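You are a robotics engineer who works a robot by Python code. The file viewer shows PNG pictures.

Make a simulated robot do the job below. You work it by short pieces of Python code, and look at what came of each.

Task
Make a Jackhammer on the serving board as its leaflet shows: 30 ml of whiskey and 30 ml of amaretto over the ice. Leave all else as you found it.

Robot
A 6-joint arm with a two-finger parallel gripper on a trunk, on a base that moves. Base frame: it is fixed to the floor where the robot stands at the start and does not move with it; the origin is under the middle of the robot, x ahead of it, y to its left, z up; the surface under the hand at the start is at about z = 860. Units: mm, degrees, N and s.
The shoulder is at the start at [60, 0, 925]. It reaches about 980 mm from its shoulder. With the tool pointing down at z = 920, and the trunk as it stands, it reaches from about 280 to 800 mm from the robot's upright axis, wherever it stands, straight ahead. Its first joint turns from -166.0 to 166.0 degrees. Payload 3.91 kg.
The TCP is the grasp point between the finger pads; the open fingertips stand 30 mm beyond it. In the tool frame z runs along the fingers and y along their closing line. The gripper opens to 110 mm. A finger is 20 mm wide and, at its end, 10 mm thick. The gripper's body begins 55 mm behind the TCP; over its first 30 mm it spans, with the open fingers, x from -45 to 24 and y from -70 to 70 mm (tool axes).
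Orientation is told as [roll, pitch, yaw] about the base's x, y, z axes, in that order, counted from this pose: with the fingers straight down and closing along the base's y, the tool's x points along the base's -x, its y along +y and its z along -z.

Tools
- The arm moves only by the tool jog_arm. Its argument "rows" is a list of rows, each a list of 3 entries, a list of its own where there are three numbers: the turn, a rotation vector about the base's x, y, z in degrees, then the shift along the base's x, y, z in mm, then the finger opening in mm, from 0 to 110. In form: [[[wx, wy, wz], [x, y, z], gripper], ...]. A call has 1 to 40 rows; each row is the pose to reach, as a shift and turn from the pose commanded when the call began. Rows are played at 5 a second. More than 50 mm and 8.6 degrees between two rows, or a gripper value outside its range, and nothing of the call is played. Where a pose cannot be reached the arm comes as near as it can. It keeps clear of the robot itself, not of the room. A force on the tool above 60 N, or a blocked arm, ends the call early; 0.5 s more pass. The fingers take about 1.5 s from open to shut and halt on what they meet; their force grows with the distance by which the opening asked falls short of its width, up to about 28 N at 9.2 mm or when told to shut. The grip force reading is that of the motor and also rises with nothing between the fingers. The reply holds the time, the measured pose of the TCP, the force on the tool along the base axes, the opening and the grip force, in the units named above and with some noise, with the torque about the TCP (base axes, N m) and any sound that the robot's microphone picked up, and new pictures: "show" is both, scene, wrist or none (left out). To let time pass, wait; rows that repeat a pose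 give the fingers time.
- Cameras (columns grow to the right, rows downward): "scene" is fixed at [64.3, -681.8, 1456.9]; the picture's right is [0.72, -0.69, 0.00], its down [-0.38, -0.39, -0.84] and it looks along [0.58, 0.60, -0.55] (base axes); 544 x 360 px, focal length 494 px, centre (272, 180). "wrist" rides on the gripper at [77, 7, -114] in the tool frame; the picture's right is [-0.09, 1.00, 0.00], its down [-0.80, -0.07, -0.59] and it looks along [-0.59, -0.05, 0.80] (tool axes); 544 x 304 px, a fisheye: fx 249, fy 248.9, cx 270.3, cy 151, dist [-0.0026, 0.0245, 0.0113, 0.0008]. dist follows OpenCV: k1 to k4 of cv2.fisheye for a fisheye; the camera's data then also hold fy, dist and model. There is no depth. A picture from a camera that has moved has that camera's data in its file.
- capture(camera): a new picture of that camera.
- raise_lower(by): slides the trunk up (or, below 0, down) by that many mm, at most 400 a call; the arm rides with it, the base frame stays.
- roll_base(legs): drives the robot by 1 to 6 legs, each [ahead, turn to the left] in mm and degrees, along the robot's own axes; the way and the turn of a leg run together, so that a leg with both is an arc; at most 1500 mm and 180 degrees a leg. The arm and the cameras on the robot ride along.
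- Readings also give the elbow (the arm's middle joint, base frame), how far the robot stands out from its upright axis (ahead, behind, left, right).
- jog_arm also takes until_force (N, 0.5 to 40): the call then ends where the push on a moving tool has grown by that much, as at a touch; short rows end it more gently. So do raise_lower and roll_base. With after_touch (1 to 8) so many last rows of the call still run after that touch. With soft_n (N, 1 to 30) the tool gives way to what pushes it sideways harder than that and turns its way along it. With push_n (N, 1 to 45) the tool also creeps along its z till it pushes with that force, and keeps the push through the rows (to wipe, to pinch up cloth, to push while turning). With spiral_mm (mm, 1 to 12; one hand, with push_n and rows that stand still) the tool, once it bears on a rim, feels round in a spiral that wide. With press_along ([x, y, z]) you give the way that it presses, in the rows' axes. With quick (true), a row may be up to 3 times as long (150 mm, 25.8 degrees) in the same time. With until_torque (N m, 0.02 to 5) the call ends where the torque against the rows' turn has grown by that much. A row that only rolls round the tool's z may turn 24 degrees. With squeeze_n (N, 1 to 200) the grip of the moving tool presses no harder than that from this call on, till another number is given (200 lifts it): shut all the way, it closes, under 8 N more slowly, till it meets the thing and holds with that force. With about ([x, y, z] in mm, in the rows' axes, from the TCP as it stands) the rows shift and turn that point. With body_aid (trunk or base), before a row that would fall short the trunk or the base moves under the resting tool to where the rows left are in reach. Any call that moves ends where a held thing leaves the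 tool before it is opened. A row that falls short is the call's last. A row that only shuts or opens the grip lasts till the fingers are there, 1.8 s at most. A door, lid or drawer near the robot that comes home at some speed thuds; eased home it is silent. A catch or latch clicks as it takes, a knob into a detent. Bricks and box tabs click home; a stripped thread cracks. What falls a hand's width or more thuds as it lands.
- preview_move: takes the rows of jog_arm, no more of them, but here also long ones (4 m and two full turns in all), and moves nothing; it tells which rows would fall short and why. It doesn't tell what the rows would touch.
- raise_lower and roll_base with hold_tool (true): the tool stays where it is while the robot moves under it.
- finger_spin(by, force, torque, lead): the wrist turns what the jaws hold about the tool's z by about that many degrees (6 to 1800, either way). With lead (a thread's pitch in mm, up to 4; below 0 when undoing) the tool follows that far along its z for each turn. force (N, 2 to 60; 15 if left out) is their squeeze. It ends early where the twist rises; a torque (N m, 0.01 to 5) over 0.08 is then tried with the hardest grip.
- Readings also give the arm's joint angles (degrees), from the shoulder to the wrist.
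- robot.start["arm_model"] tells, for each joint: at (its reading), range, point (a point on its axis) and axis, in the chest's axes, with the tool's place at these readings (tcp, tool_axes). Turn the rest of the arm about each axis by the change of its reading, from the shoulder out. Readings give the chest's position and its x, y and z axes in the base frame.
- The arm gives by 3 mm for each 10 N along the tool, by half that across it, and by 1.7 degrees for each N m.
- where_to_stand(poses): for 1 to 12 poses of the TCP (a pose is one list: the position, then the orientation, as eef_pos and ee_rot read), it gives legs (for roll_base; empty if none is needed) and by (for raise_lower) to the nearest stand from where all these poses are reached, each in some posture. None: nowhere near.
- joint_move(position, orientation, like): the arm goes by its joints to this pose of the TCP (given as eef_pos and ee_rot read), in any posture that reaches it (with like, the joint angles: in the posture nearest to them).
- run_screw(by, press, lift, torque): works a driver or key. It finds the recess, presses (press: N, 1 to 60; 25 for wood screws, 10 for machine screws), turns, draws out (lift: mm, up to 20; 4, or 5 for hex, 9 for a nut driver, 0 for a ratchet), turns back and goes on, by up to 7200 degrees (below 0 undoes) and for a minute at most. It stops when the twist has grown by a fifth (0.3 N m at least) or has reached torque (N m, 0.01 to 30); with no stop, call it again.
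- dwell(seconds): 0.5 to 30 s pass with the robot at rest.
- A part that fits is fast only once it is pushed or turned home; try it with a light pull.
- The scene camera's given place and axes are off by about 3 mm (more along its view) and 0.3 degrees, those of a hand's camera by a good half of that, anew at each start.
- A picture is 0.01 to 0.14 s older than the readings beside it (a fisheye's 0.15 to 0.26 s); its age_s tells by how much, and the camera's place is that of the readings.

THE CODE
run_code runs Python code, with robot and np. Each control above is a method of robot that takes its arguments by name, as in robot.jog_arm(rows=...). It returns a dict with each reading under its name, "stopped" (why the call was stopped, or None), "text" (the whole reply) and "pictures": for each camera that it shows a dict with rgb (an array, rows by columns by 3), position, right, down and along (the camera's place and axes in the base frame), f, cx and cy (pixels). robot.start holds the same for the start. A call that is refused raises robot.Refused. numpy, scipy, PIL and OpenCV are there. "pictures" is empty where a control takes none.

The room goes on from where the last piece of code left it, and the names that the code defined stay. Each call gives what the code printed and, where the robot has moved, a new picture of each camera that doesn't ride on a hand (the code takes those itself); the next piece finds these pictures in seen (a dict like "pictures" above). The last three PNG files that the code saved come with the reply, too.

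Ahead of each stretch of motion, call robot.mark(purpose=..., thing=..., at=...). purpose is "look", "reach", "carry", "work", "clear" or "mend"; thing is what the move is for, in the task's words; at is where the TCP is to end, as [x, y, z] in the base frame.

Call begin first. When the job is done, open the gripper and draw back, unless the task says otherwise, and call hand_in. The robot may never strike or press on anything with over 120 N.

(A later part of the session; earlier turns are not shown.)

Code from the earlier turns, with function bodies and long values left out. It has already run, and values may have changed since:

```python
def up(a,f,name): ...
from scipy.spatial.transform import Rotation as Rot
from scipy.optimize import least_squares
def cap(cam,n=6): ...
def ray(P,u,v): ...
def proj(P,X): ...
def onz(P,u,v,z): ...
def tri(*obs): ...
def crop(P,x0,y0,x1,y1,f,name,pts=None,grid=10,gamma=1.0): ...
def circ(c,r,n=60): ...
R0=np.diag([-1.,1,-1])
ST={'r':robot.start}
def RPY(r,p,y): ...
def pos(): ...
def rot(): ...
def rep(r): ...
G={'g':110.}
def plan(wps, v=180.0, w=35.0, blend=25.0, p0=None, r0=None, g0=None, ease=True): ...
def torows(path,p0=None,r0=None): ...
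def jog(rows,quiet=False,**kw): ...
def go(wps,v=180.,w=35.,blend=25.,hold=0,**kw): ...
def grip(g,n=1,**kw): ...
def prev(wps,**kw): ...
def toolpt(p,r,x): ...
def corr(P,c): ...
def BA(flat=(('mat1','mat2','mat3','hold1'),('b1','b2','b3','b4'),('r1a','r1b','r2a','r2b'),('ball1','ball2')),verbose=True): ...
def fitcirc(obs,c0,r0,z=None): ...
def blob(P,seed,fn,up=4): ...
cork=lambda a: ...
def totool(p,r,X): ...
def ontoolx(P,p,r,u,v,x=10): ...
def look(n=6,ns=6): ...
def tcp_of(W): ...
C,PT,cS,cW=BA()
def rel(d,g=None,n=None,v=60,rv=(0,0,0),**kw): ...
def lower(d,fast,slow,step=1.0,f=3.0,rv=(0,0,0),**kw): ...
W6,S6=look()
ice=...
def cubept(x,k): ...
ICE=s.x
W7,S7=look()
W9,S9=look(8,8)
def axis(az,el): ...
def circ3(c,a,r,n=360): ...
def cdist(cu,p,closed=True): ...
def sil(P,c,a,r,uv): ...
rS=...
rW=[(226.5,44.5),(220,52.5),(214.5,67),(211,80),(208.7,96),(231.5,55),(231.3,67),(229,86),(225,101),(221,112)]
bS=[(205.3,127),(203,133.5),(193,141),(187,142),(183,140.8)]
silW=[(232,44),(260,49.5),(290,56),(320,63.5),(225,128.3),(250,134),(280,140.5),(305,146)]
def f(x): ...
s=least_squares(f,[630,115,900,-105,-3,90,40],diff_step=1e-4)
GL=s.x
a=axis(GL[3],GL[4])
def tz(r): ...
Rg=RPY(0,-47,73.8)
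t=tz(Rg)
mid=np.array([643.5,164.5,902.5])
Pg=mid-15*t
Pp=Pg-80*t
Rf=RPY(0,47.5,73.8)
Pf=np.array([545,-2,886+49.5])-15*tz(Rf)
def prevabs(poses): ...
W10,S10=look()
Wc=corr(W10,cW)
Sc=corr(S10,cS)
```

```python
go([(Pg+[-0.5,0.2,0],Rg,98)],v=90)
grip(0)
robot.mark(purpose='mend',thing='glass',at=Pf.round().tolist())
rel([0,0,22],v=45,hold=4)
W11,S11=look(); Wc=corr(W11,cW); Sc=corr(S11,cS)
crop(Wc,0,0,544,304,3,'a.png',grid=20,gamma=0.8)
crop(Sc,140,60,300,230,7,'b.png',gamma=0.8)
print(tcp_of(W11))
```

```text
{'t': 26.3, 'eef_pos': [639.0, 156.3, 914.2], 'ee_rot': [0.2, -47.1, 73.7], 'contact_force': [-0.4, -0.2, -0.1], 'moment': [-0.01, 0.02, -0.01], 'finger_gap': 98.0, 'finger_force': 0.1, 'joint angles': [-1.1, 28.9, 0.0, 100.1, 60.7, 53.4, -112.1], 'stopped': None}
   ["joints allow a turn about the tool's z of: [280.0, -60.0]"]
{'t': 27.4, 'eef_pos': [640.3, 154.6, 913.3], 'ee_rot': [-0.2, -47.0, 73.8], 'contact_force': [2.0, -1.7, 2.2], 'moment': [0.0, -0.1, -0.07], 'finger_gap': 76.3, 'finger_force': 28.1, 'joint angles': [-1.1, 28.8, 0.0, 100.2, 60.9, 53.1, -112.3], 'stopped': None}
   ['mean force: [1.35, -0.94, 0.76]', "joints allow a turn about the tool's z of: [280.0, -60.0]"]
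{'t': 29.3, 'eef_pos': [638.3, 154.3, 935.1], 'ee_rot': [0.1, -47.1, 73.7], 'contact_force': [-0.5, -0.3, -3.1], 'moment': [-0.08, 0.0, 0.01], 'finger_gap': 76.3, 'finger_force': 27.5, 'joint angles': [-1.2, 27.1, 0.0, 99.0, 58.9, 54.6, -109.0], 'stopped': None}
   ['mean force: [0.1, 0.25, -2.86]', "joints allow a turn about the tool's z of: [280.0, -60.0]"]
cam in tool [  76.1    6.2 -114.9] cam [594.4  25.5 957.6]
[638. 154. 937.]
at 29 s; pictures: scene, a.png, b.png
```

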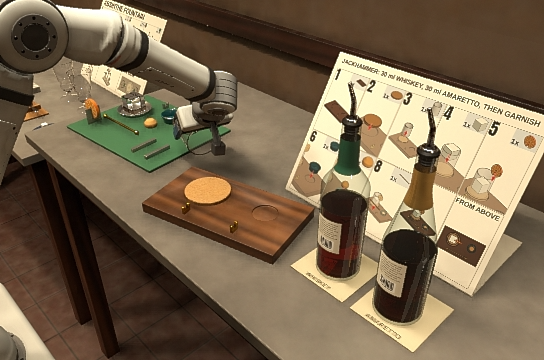

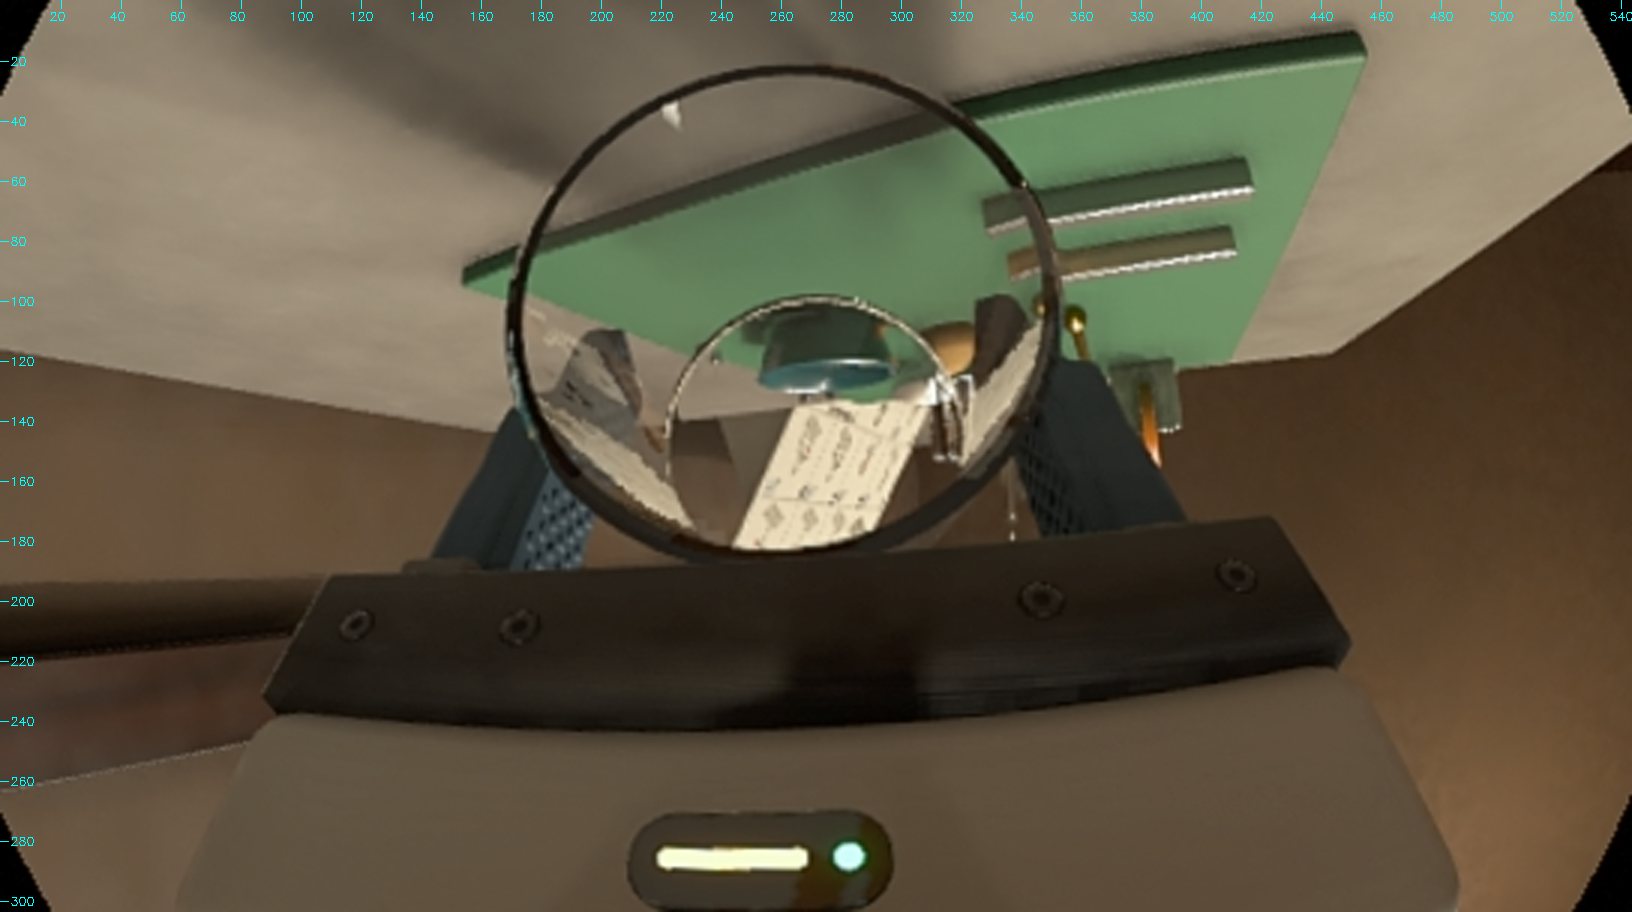

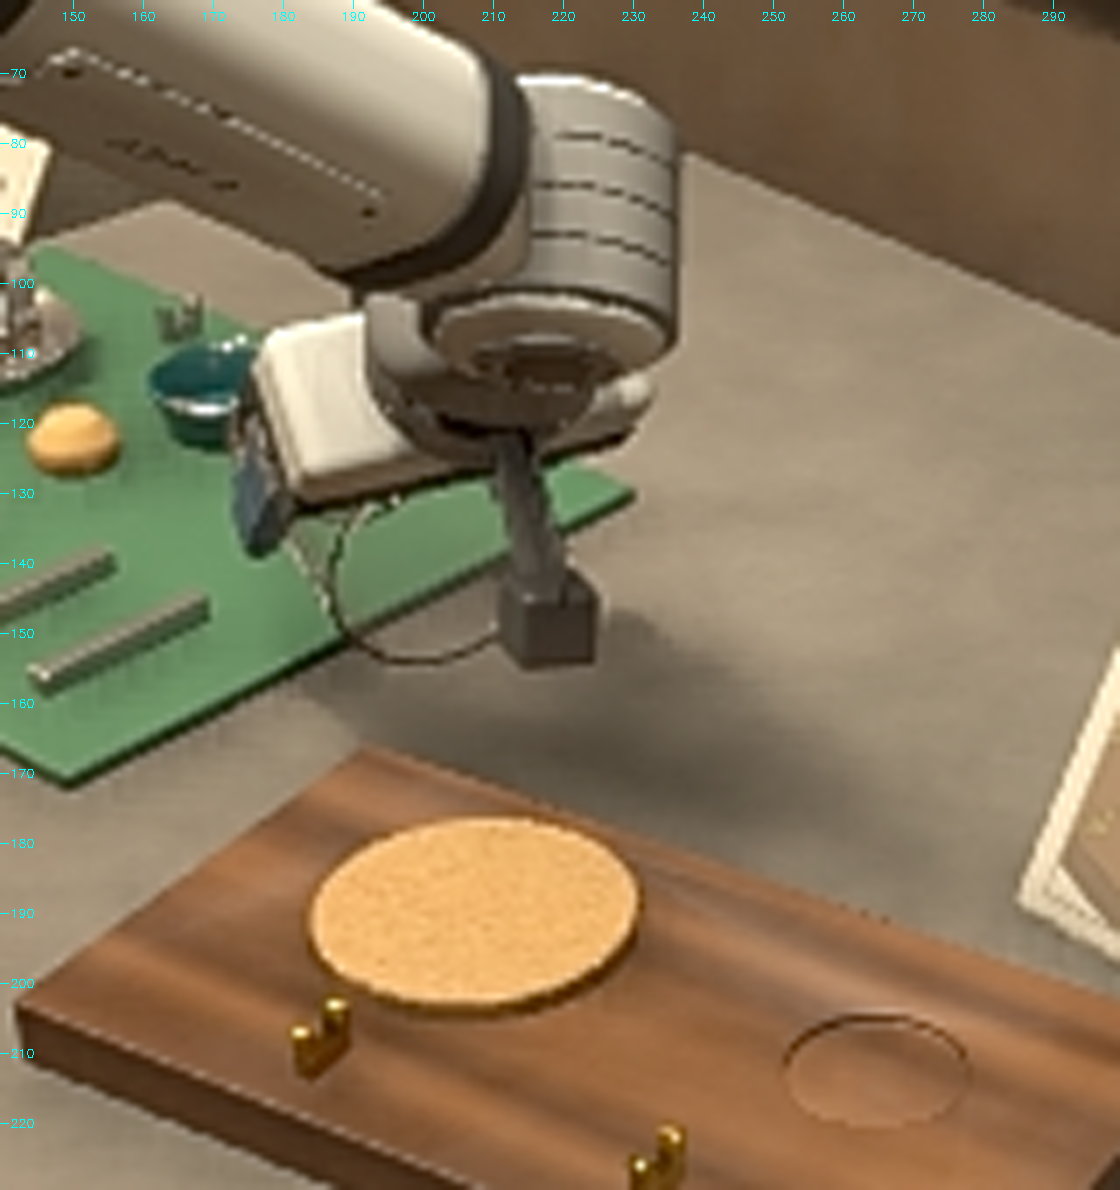

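```python
def atmid(m,pitch): 
    r=RPY(0,pitch,73.8); return (np.array(m,float)-15*tz(r),r)
go([atmid([630,145,950],-25),atmid([590,80,965],20),atmid([556,20,962],47.5),atmid([545,-2,953],47.5)],v=110,w=34,blend=25,hold=2)
W12,S12=look(); Wc=corr(W12,cW); Sc=corr(S12,cS)
crop(Wc,130,0,410,200,6,'a.png',grid=10,gamma=0.8)
crop(Sc,165,110,255,220,10,'b.png',gamma=0.8)
print(tcp_of(W12))
```

```text
{'t': 33.5, 'eef_pos': [549.1, 8.7, 963.6], 'ee_rot': [0.4, 47.5, 74.1], 'contact_force': [0.3, 0.4, -3.3], 'moment': [0.04, -0.02, 0.01], 'finger_gap': 76.3, 'finger_force': 27.9, 'joint angles': [-16.2, 27.4, 0.0, 93.9, -38.4, 89.3, -46.4], 'stopped': None}
   ['mean force: [0.06, -0.27, -3.37]', "joints allow a turn about the tool's z of: [210.0, -120.0]"]
cam in tool [  76.1    6.8 -113.2] cam [ 552.1   41.2 1096.2]
[548.5   9.5 962.6]
at 33 s; pictures: scene, a.png, b.png
```

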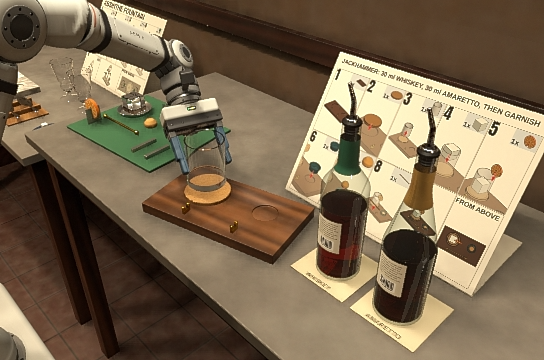

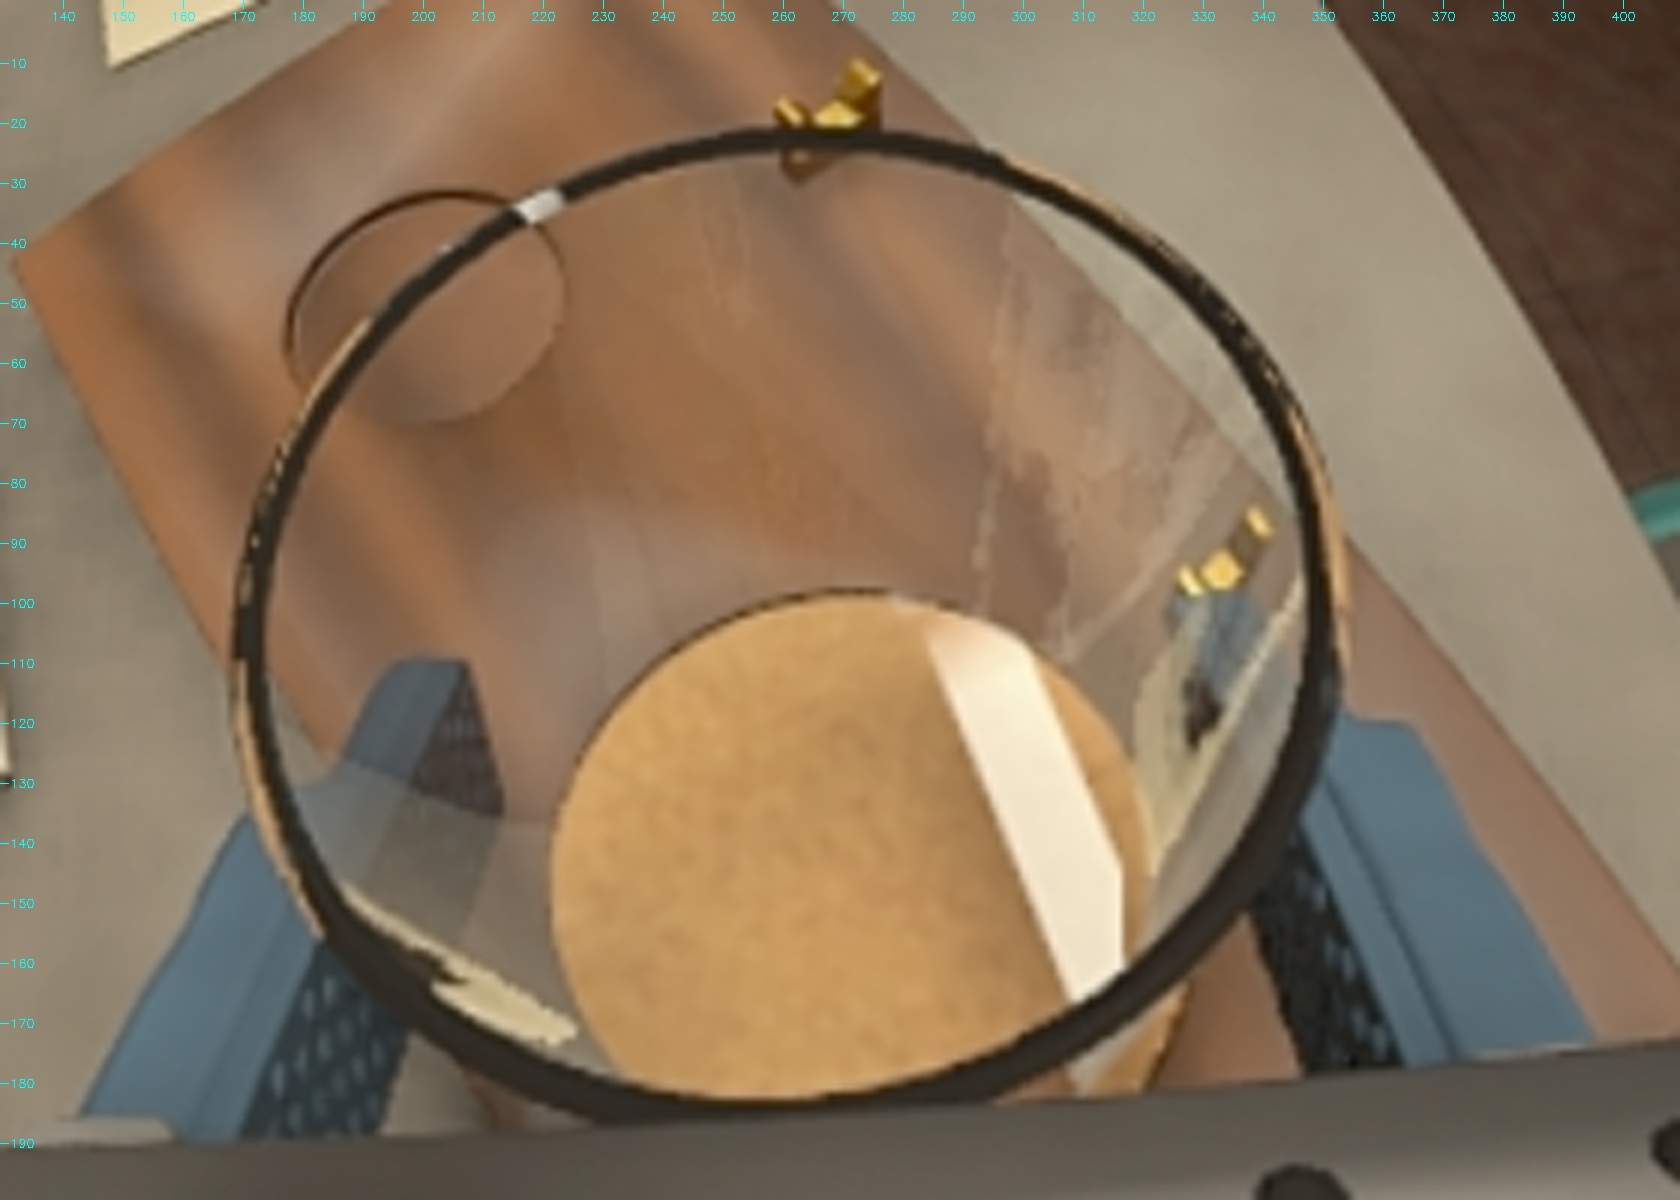

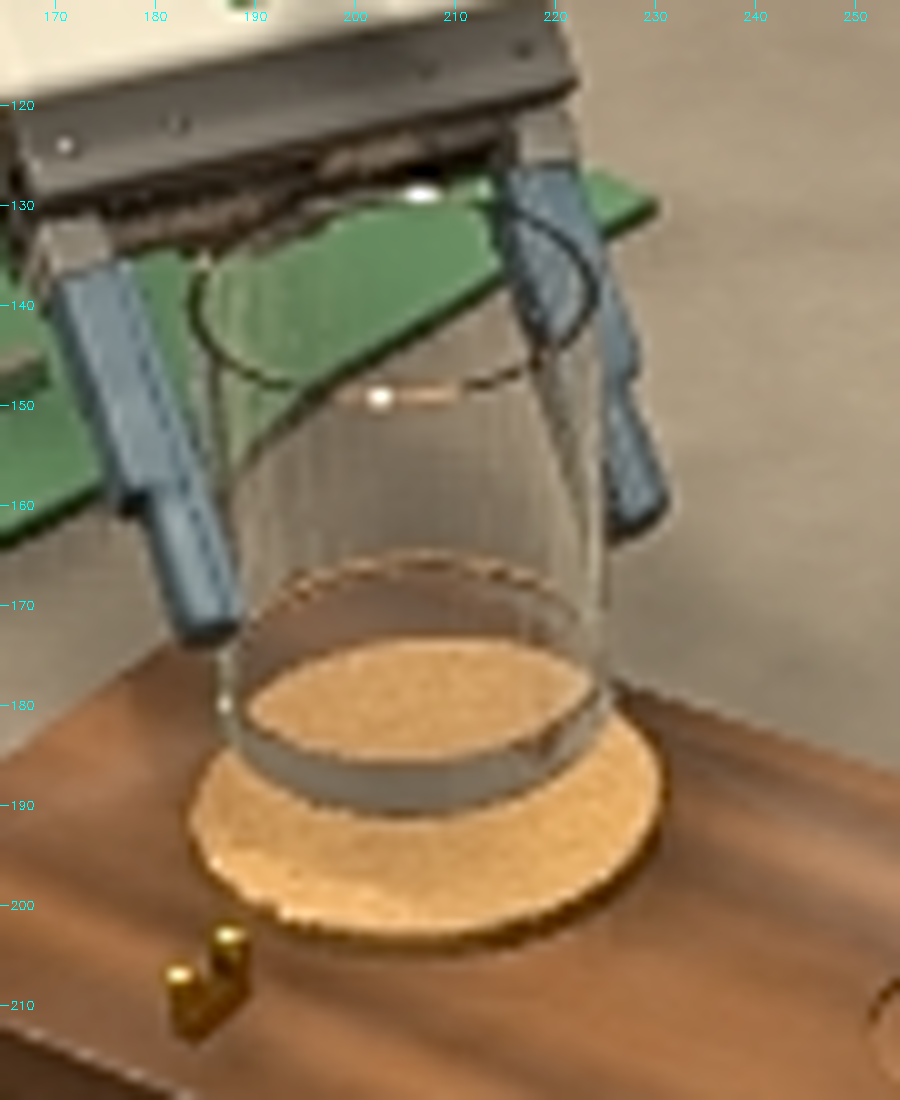

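```python
rW=[(171,105),(174,83),(186,61),(200,46),(219,34),(240,25.5),(262,22.7),(285,25),(305,31.5),(325,45),(340,63),(348,85),(350.5,105),(347.5,128),(335,150),(315,166),(295,177),(262,185),(230,183),(205,172),(185,156),(173,130)]
rS=[(183.8,139.5),(187,145),(193,148),(202.3,149.2),(212,147.7),(220,143.5),(224,138),(221.5,133),(216,130.3),(206.5,128.8)]
bW=[(221.3,145),(224,130),(232,116),(243,106.5),(256,100.3),(270,97.7),(284,99.3),(222.5,160),(227,172)]
bS=[(191,170),(197,166.7),(206,165),(214,166.3),(220,169.5)]
oS=[(188,184),(195,189.5),(205,191.3),(215,189.3),(222,185),(225,180.5)]
def f(x):
    a=np.array([x[3],x[4],100.]);a/=np.linalg.norm(a); m=x[:3]; res=[]
    cu=circ3(m,a,x[6]); res+=[cdist(proj(Sc,cu),p) for p in rS]; res+=[cdist(proj(Wc,cu),p) for p in rW]
    cu=circ3(m-a*x[5],a,37.5); res+=[cdist(proj(Sc,cu),p) for p in bS]; res+=[cdist(proj(Wc,cu),p) for p in bW]
    cu=circ3(m-a*x[7],a,39.6); res+=[cdist(proj(Sc,cu),p) for p in oS]
    return np.array(res)
s=least_squares(f,[545,-2,1003,0.5,0.5,90,38.5,99],x_scale=1,diff_step=None); print(s.x,np.sqrt(np.mean(s.fun**2)))
x=s.x; a=np.array([x[3],x[4],100.]);a/=np.linalg.norm(a); print('base',x[:3]-a*x[7],'lean',np.degrees(np.arccos(a[2])))
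ec=blob(S6,(207,190),lambda a:(a[...,0]>190))[::10]
print('coaster by scene',fitcirc([(Sc,ec)],[545,-2,886],47.5,z=886))
```

```text
[ 545.    -2.5 1002.5   -0.8   -3.8   85.6   38.1   94.3] 0.7924833185704423
base [545.8   1.  908.2] lean 2.198757117896443
coaster by scene (array([546.1,  -3.2,  46.7]), 0.16778412748466207)
at 33 s; pictures: none, as the robot has not moved
```

```python
ny=RPY(0,0,73.8).apply([0,1,0]); dR=Rot.from_rotvec(np.radians(1.9)*ny)
off=-15*tz(rot()); d=dR.apply(off)-off+np.array([0,-1.6,0]); print(d)
lower(d[:2],14,12,f=4.5,rv=1.9*ny)
W13,S13=look(); Wc=corr(W13,cW); Sc=corr(S13,cS)
crop(Sc,165,120,255,220,10,'b.png',gamma=0.8,pts=[circ([545.5,-2.5,886],39.6,30),circ([545.5,-2.5,984],38.5,30)])
print(tcp_of(W13))
```

```text
[ 0.1 -1.3 -0.4]
{'t': 36.3, 'eef_pos': [548.5, 7.7, 944.8], 'ee_rot': [0.2, 49.5, 73.9], 'contact_force': [0.3, 0.6, -2.0], 'moment': [-0.02, 0.04, -0.01], 'finger_gap': 76.3, 'finger_force': 27.8, 'joint angles': [-16.5, 29.2, 0.0, 95.1, -39.8, 88.5, -44.1], 'stopped': "stopped in row 12: the force on the tool changed by as much as was asked; the commanded pose now lies on the row's line, as far along as the tool got"}
   ["joints allow a turn about the tool's z of: [210.0, -120.0]", "stopped in row 12: the force on the tool changed by as much as was asked; the commanded pose now lies on the row's line, as far along as the tool got"]
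cam in tool [  77.2    6.7 -113.2] cam [ 552.4   44.  1077. ]
[547.8   7.8 944.6]
at 36 s; pictures: scene, b.png
```

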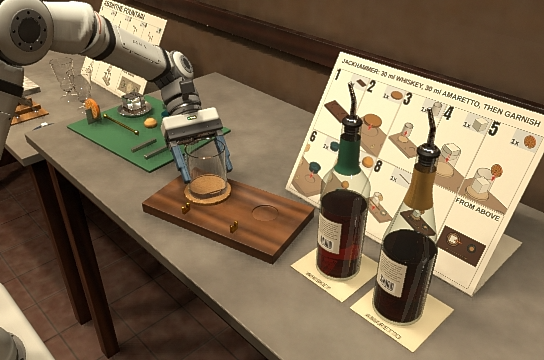

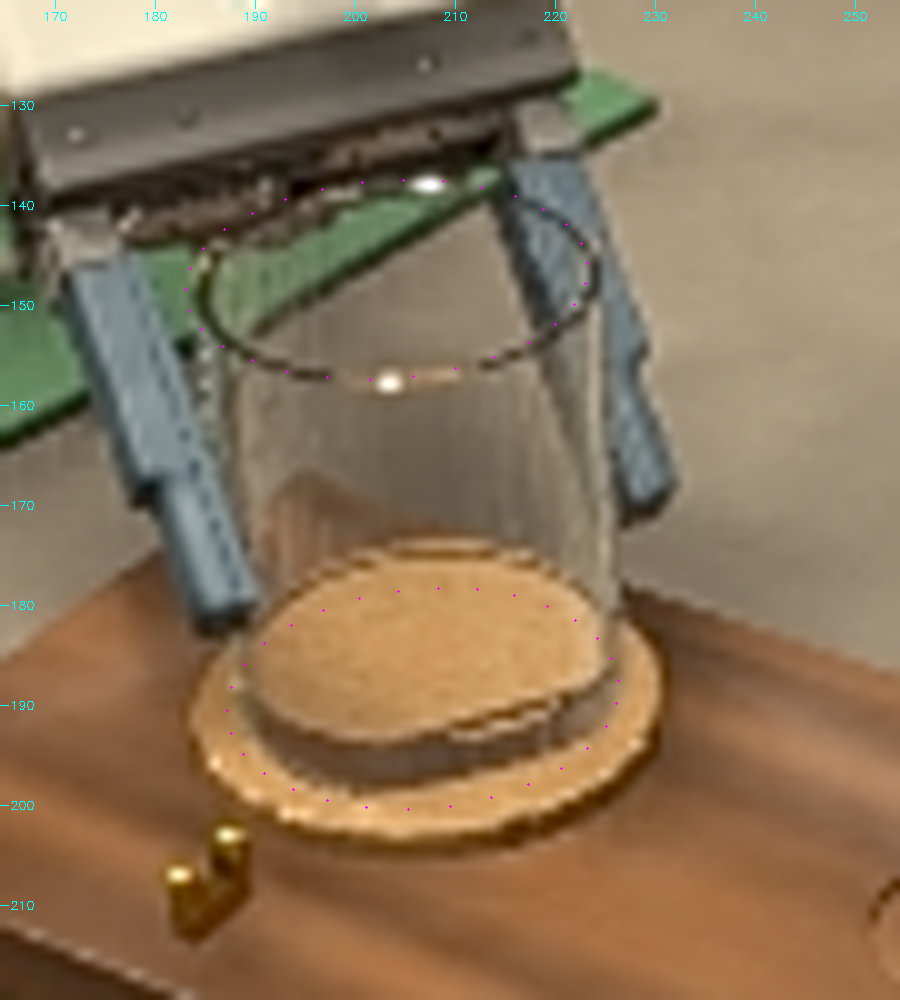

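```python
robot.mark(purpose='clear',thing='glass',at=(pos()-85*tz(rot())).round().tolist())
grip(104)
r=rot(); pb=pos()-85*tz(r)
robot.mark(purpose='reach',thing='ice cube',at=[648,457,935])
go([(pb,r,104),([610,250,1030],RPY(0,24,42),90),([648,457,985],RPY(0,0,6.8),72)],v=150,w=38,blend=25,hold=1)
W14,S14=look(); Wc=corr(W14,cW); Sc=corr(S14,cS)
corners=[cubept(ICE,(i,j,k)) for i in(-1,1) for j in(-1,1) for k in(0,1)]
crop(Wc,0,0,544,304,3,'a.png',grid=20,gamma=0.8)
crop(Wc,200,20,340,150,10,'c.png',gamma=0.8,pts=corners)
crop(Sc,165,120,255,220,10,'b.png',gamma=0.8)
print(tcp_of(W14))
```

```text
{'t': 37.0, 'eef_pos': [548.7, 7.7, 944.6], 'ee_rot': [0.2, 49.5, 73.9], 'contact_force': [-0.8, -0.3, 0.2], 'moment': [-0.02, 0.0, 0.0], 'finger_gap': 103.3, 'finger_force': 0.1, 'joint angles': [-16.5, 29.3, 0.0, 95.0, -39.8, 88.5, -44.1], 'stopped': None}
   ['mean force: [0.14, 0.27, -0.33]', "joints allow a turn about the tool's z of: [210.0, -120.0]"]
{'t': 40.8, 'eef_pos': [633.8, 392.6, 998.5], 'ee_rot': [-1.6, 7.2, 17.2], 'contact_force': [0.0, 0.1, 0.6], 'moment': [0.01, -0.02, 0.03], 'finger_gap': 76.5, 'finger_force': 0.0, 'joint angles': [-34.2, 62.7, 0.0, 12.8, 0.6, 111.8, 17.0], 'stopped': None}
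   ['out of reach, approached as far as the arm can: row 16 (row 16: the arm is stretched; short by 10.0 mm and 2.0 degrees)', "joints allow a turn about the tool's z of: [150.0, -190.0]"]
cam in tool [  77.6    4.5 -116.1] cam [ 571.8  381.5 1123.2]
[ 634.1  391.2 1001.2]
at 41 s; pictures: scene, a.png, c.png, b.png
```

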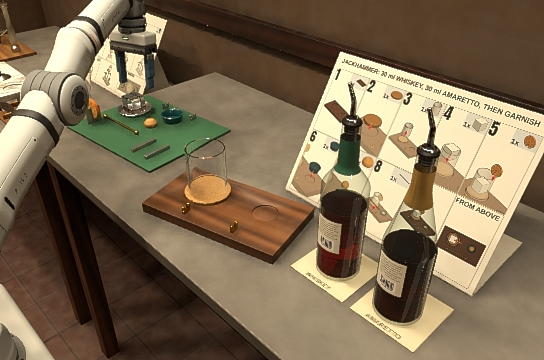

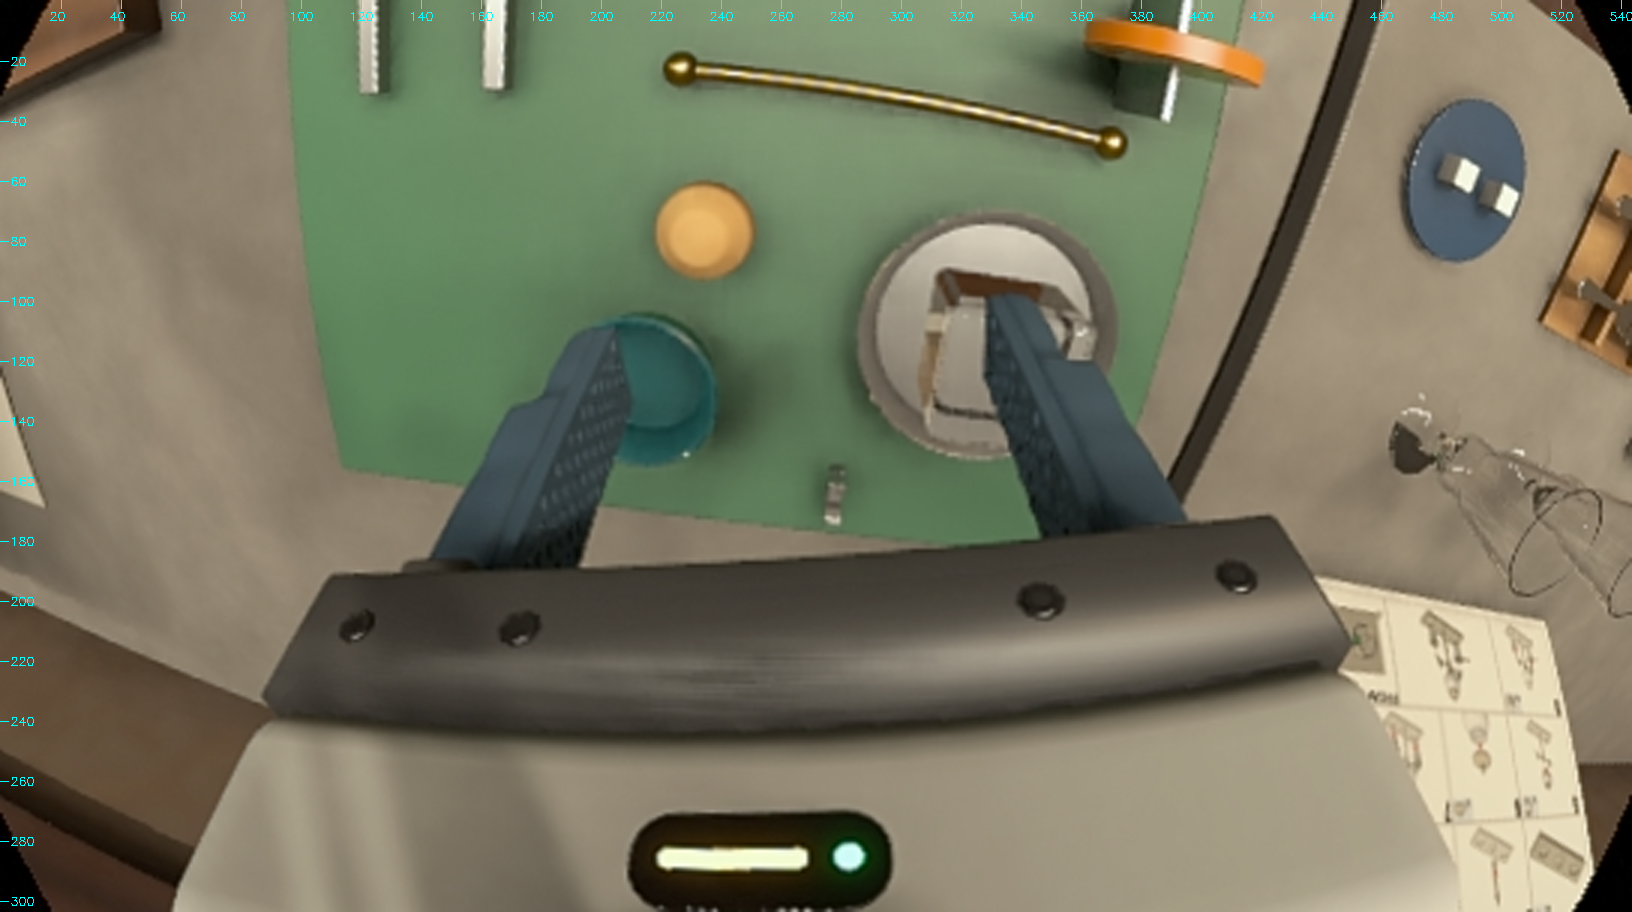

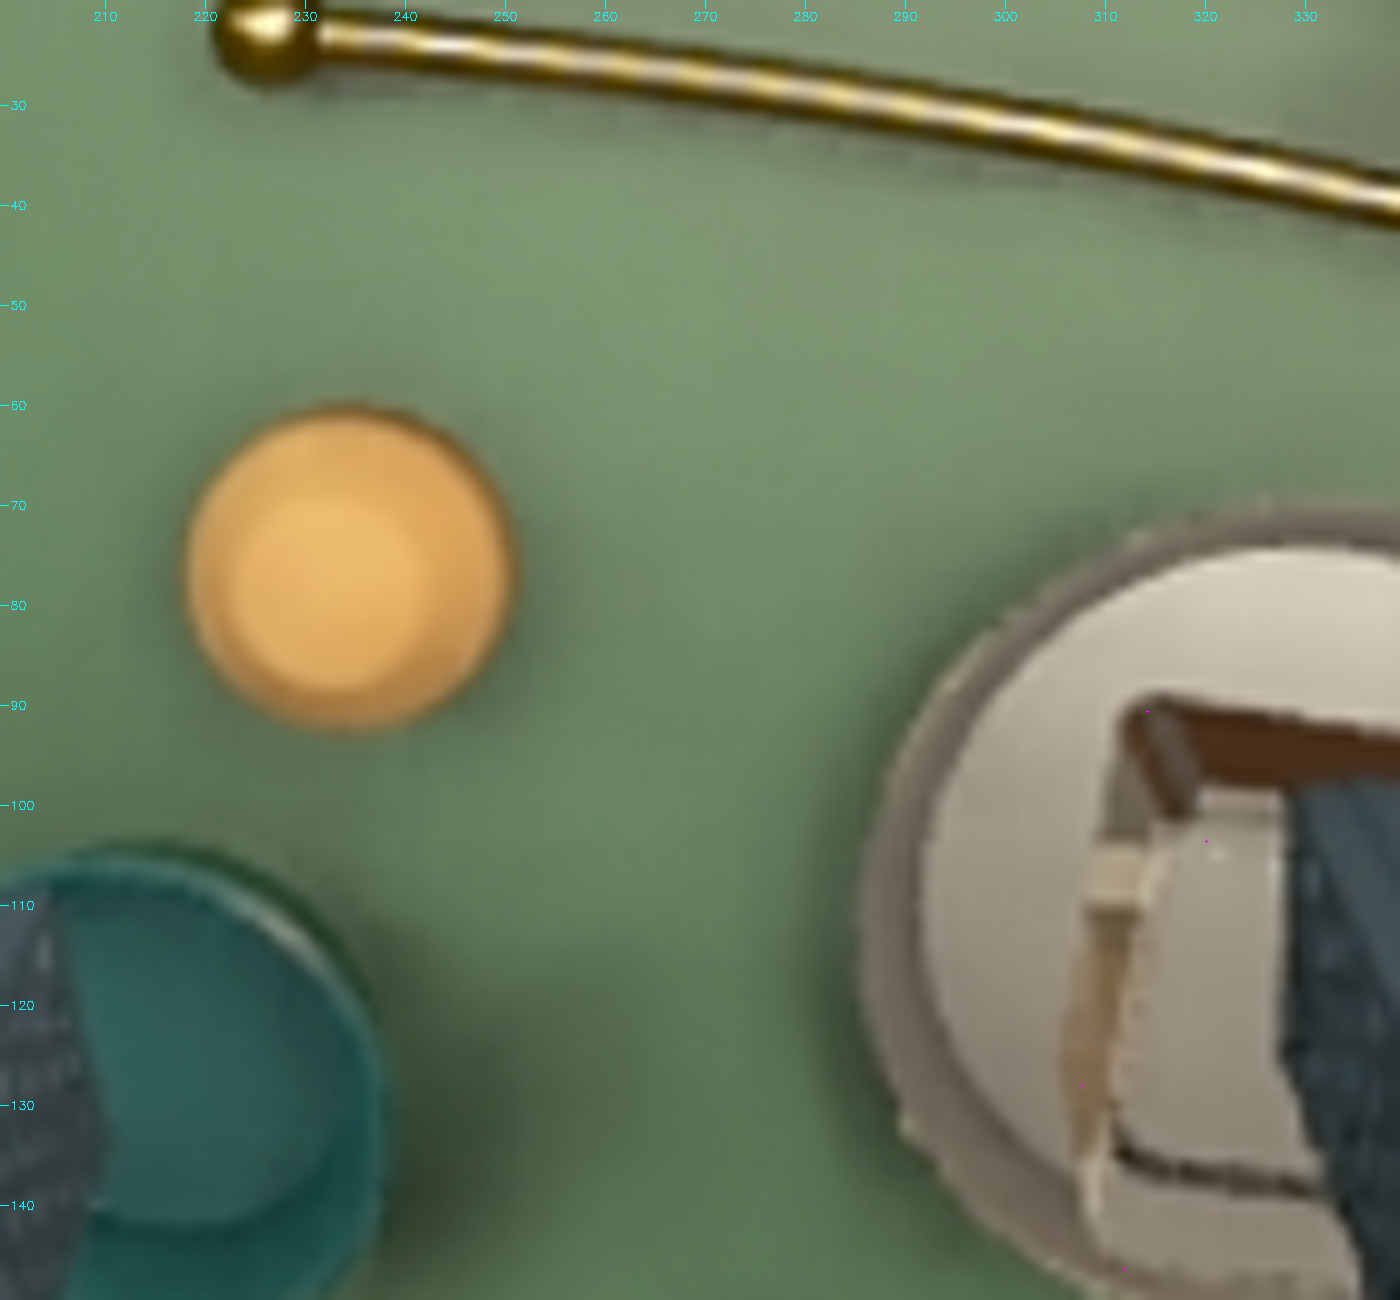

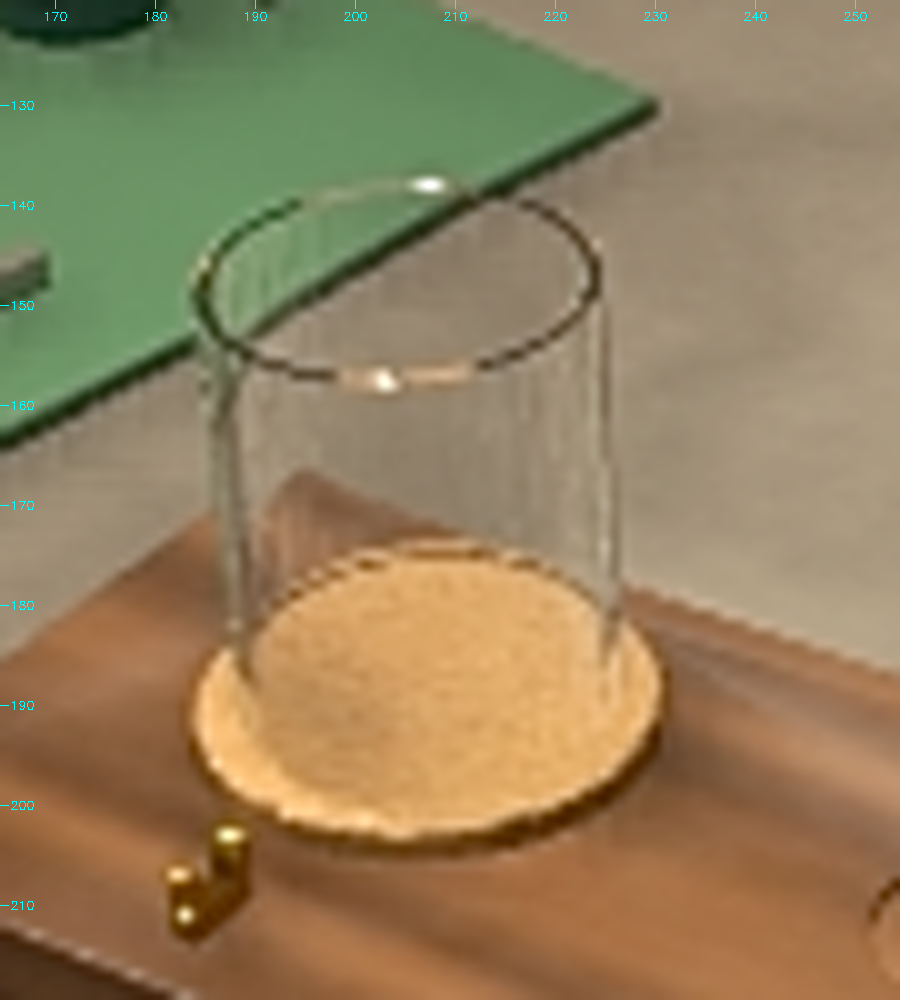

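```python
G['g']=76.5
r=robot.raise_lower(by=140,hold_tool=True); ST['r']=r; rep(r); print(r['chest position'])
Ri=RPY(0,0,6.8)
prevabs([([648,457,975],Ri),([648,457,934],Ri),([648,457,1000],Ri),([560,60,1060],RPY(0,0,15.7)),([545,-2,1060],RPY(0,0,15.7)),([545,-2,987],RPY(0,0,15.7))])
```

```text
{'t': 43.4, 'eef_pos': [633.8, 392.4, 996.5], 'ee_rot': [-1.6, 7.3, 17.3], 'contact_force': [0.6, 0.9, -0.6], 'moment': [-0.01, -0.02, 0.02], 'finger_gap': 76.5, 'finger_force': 0.0, 'joint angles': [-34.2, 56.3, 0.0, 47.5, 0.6, 83.6, 16.6], 'stopped': None}
[0.1, -0.7, 1062.1]
every row is in reach
at 43 s; pictures: scene
```

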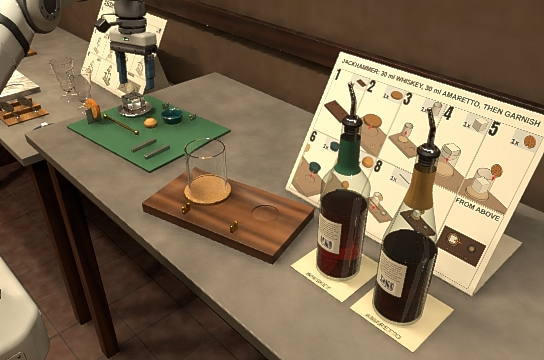

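```python
robot.mark(purpose='reach',thing='ice cube',at=[648,457,934])
go([([648,457,968],Ri,70)],v=120,hold=1)
W15,S15=look(); Wc=corr(W15,cW); Sc=corr(S15,cS)
crop(Wc,0,0,544,304,3,'a.png',grid=20,gamma=0.8)
crop(Wc,200,20,340,150,10,'c.png',gamma=0.8,pts=corners)
print(tcp_of(W15))
```

```text
{'t': 45.4, 'eef_pos': [648.7, 456.3, 970.8], 'ee_rot': [-0.1, -0.2, 6.7], 'contact_force': [0.2, 0.5, 0.0], 'moment': [0.02, 0.02, 0.02], 'finger_gap': 70.3, 'finger_force': 0.1, 'joint angles': [-37.9, 63.1, 0.0, 38.0, -0.2, 78.8, 31.2], 'stopped': None}
   ["joints allow a turn about the tool's z of: [140.0, -200.0]"]
cam in tool [  77.5    5.8 -113. ] cam [ 570.6  453.2 1083.5]
[648.4 456.1 970.4]
at 45 s; pictures: scene, a.png, c.png
```

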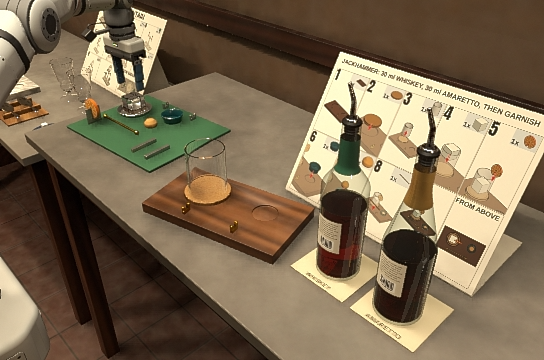

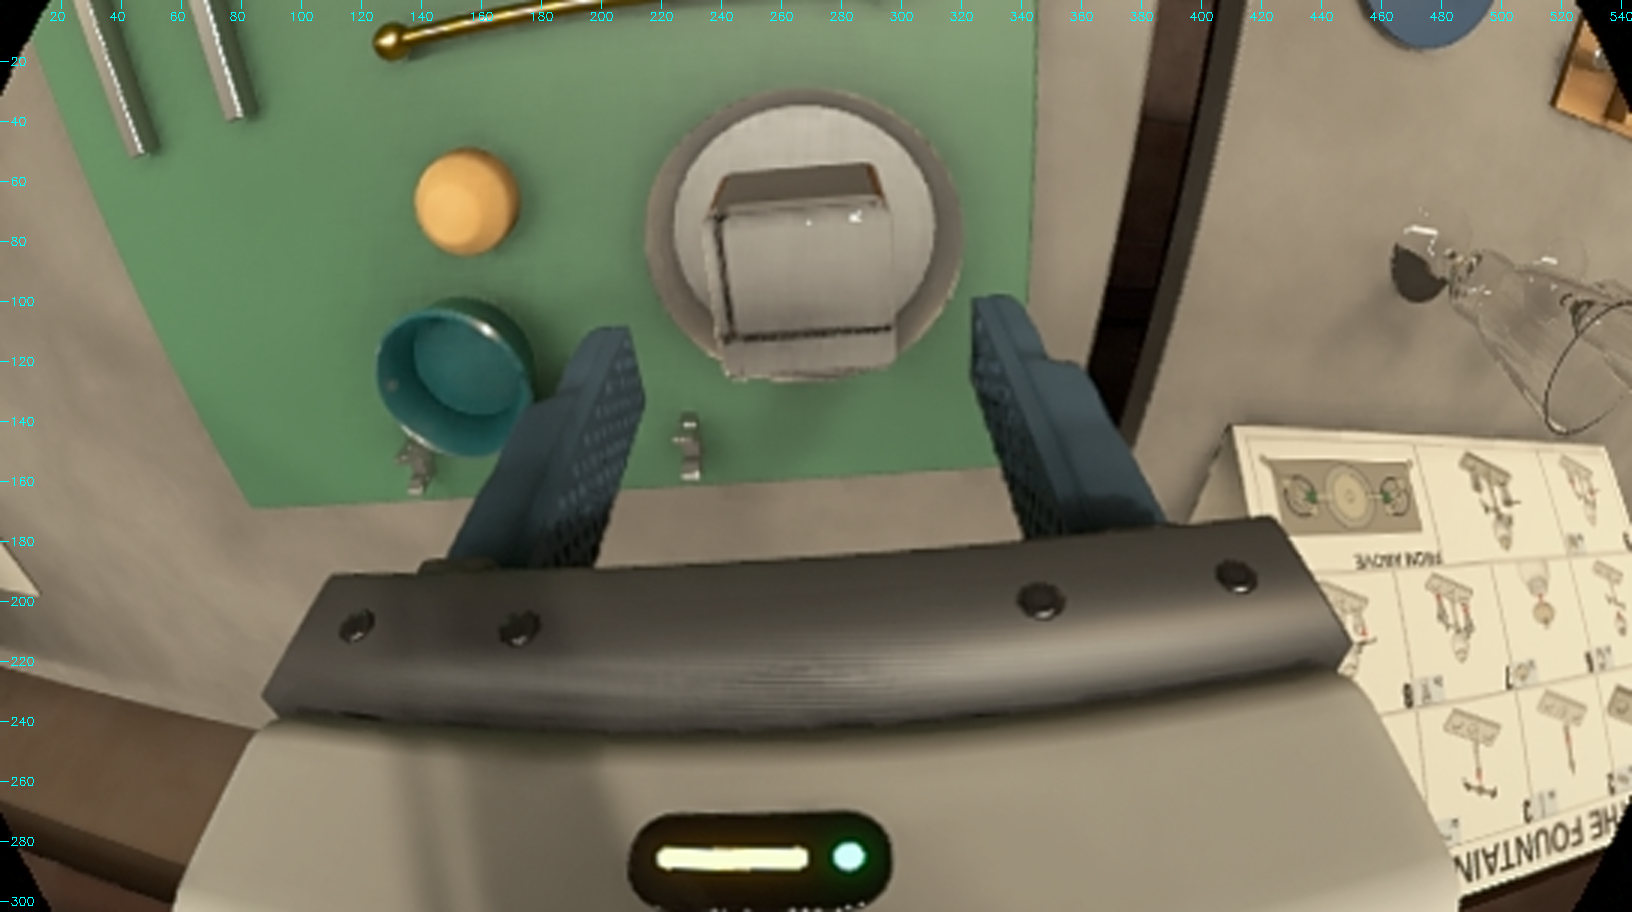

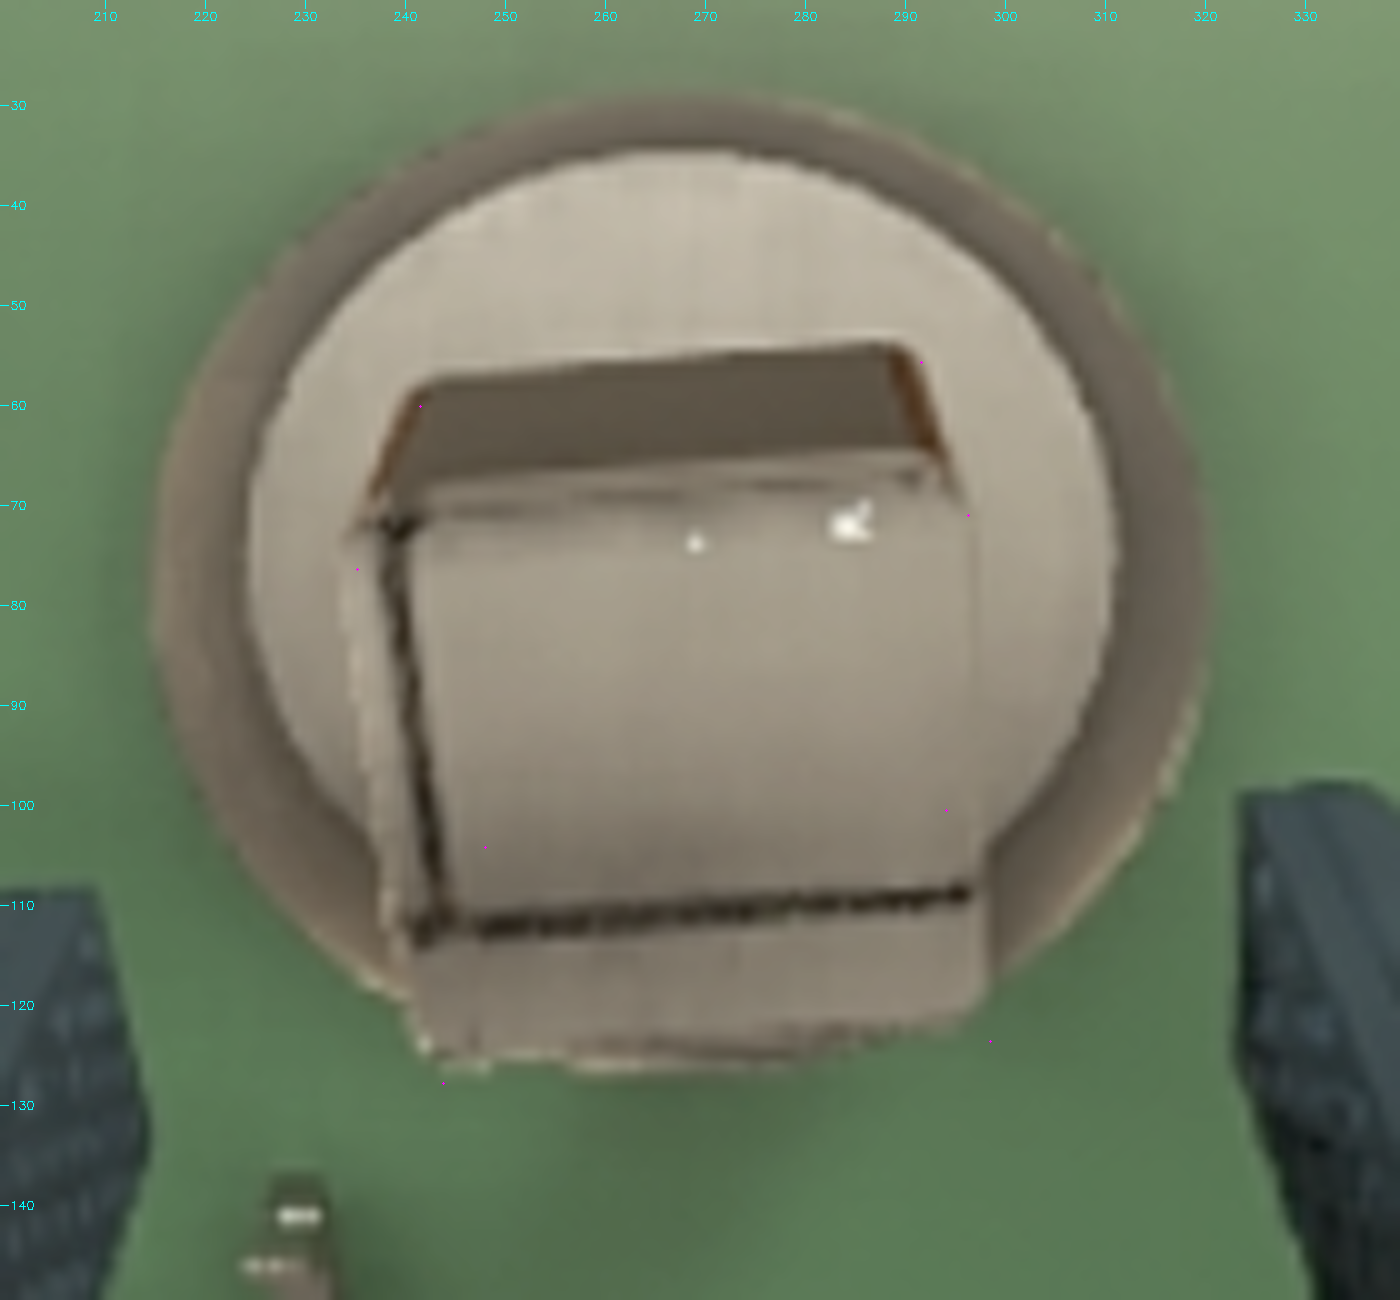

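```python
C['W15']=Wc; C['W14']=corr(W14,cW); C['W7']=corr(W7,cW)
ice['W15']={(-1,-1,0):(240.5,57.5),(-1,1,0):(290.5,53.3),(-1,-1,1):(233.7,73),(-1,1,1):(296,69),(1,-1,1):(241.3,126.3),(1,1,1):(299,121.3)}
s=least_squares(lambda x:np.concatenate([proj(C[v],cubept(x,k))-uv for v in ice for k,uv in ice[v].items()]),ICE);print('ice',s.x,np.sqrt(np.mean(s.fun**2)))
s2=least_squares(lambda x:np.concatenate([proj(Wc,cubept([x[0],x[1],x[2],x[3],x[4],x[3]],k))-uv for k,uv in ice['W15'].items()]+[[(x[3]-44)*3]]),ICE[:5]);print('ice this view, 44',s2.x,np.sqrt(np.mean(s2.fun**2)))
fl15=[(224,75),(228.5,58),(240,43.5),(255,36),(268,34.3),(283,37),(298,46),(308,60),(311,75),(308.5,90),(300,103.5),(228,92),(235,103)]
fl6=[(425,12),(432,9),(440,7.8),(448,9.3),(456,14.3),(462,22),(416,65),(424,70.5),(434,72)]
fl14=[(291.5,110),(294,96),(304,82),(318,75.5),(330,74),(294,123),(300,132)]
print('saucer floor',fitcirc([(Wc,fl15),(C['W6'],fl6),(C['W14'],fl14)],[648,457,870],40))
```

```text
ice [646.9 456.  875.5  42.8   6.7  41.6] 1.0983581787009584
ice this view, 44 [647.8 456.  869.3  44.    6.4] 0.545449533663753
saucer floor (array([647.8, 455.6,  39.8, 869.9]), 0.9025014841596146)
at 45 s; pictures: none, as the robot has not moved
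```

```python
rel([-0.5,-0.1,-39],58,v=80,rv=(0.1,0.15,-0.3))
grip(0)
W16,S16=look(); print(tcp_of(W16))
robot.mark(purpose='carry',thing='ice cube',at=[545,-2,988])
rel([0,0,22],v=60,hold=2)
W17,S17=look()
crop(W16,190,40,350,190,5,'a.png',gamma=0.8)
crop(W17,190,40,350,190,5,'b.png',gamma=0.8)
crop(S17,100,50,170,130,10,'c.png',gamma=0.8)
```

```text
{'t': 46.8, 'eef_pos': [648.1, 456.1, 930.8], 'ee_rot': [0.2, 0.2, 6.7], 'contact_force': [0.4, 0.6, 0.4], 'moment': [-0.04, 0.0, 0.02], 'finger_gap': 58.5, 'finger_force': 0.0, 'joint angles': [-37.8, 64.7, 0.0, 40.8, 0.3, 74.5, 31.0], 'stopped': None}
   ["joints allow a turn about the tool's z of: [140.0, -200.0]"]
{'t': 48.0, 'eef_pos': [648.6, 457.4, 931.3], 'ee_rot': [0.2, 0.2, 6.7], 'contact_force': [-0.4, -0.1, 0.3], 'moment': [0.04, -0.01, 0.02], 'finger_gap': 44.2, 'finger_force': 28.0, 'joint angles': [-37.7, 65.0, 0.0, 40.3, 0.3, 74.8, 31.0], 'stopped': None}
   ['mean force: [0.01, -0.03, 0.58]', "joints allow a turn about the tool's z of: [140.0, -200.0]"]
cam in tool [  77.3    6.8 -113.8] cam [ 571.5  454.8 1045.4]
[648.4 458.2 931.7]
{'t': 49.3, 'eef_pos': [646.8, 456.4, 954.3], 'ee_rot': [0.2, 0.2, 6.7], 'contact_force': [-0.9, 0.0, -1.2], 'moment': [-0.01, 0.02, 0.04], 'finger_gap': 44.2, 'finger_force': 28.1, 'joint angles': [-37.8, 63.7, 0.0, 39.4, 0.3, 77.0, 31.0], 'stopped': None}
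   ['mean force: [-0.05, 0.37, -0.84]', "joints allow a turn about the tool's z of: [140.0, -200.0]"]
cam in tool [  76.3    6.3 -113.2] cam [ 570.7  453.4 1067.8]
at 49 s; pictures: scene, a.png, b.png, c.png
```

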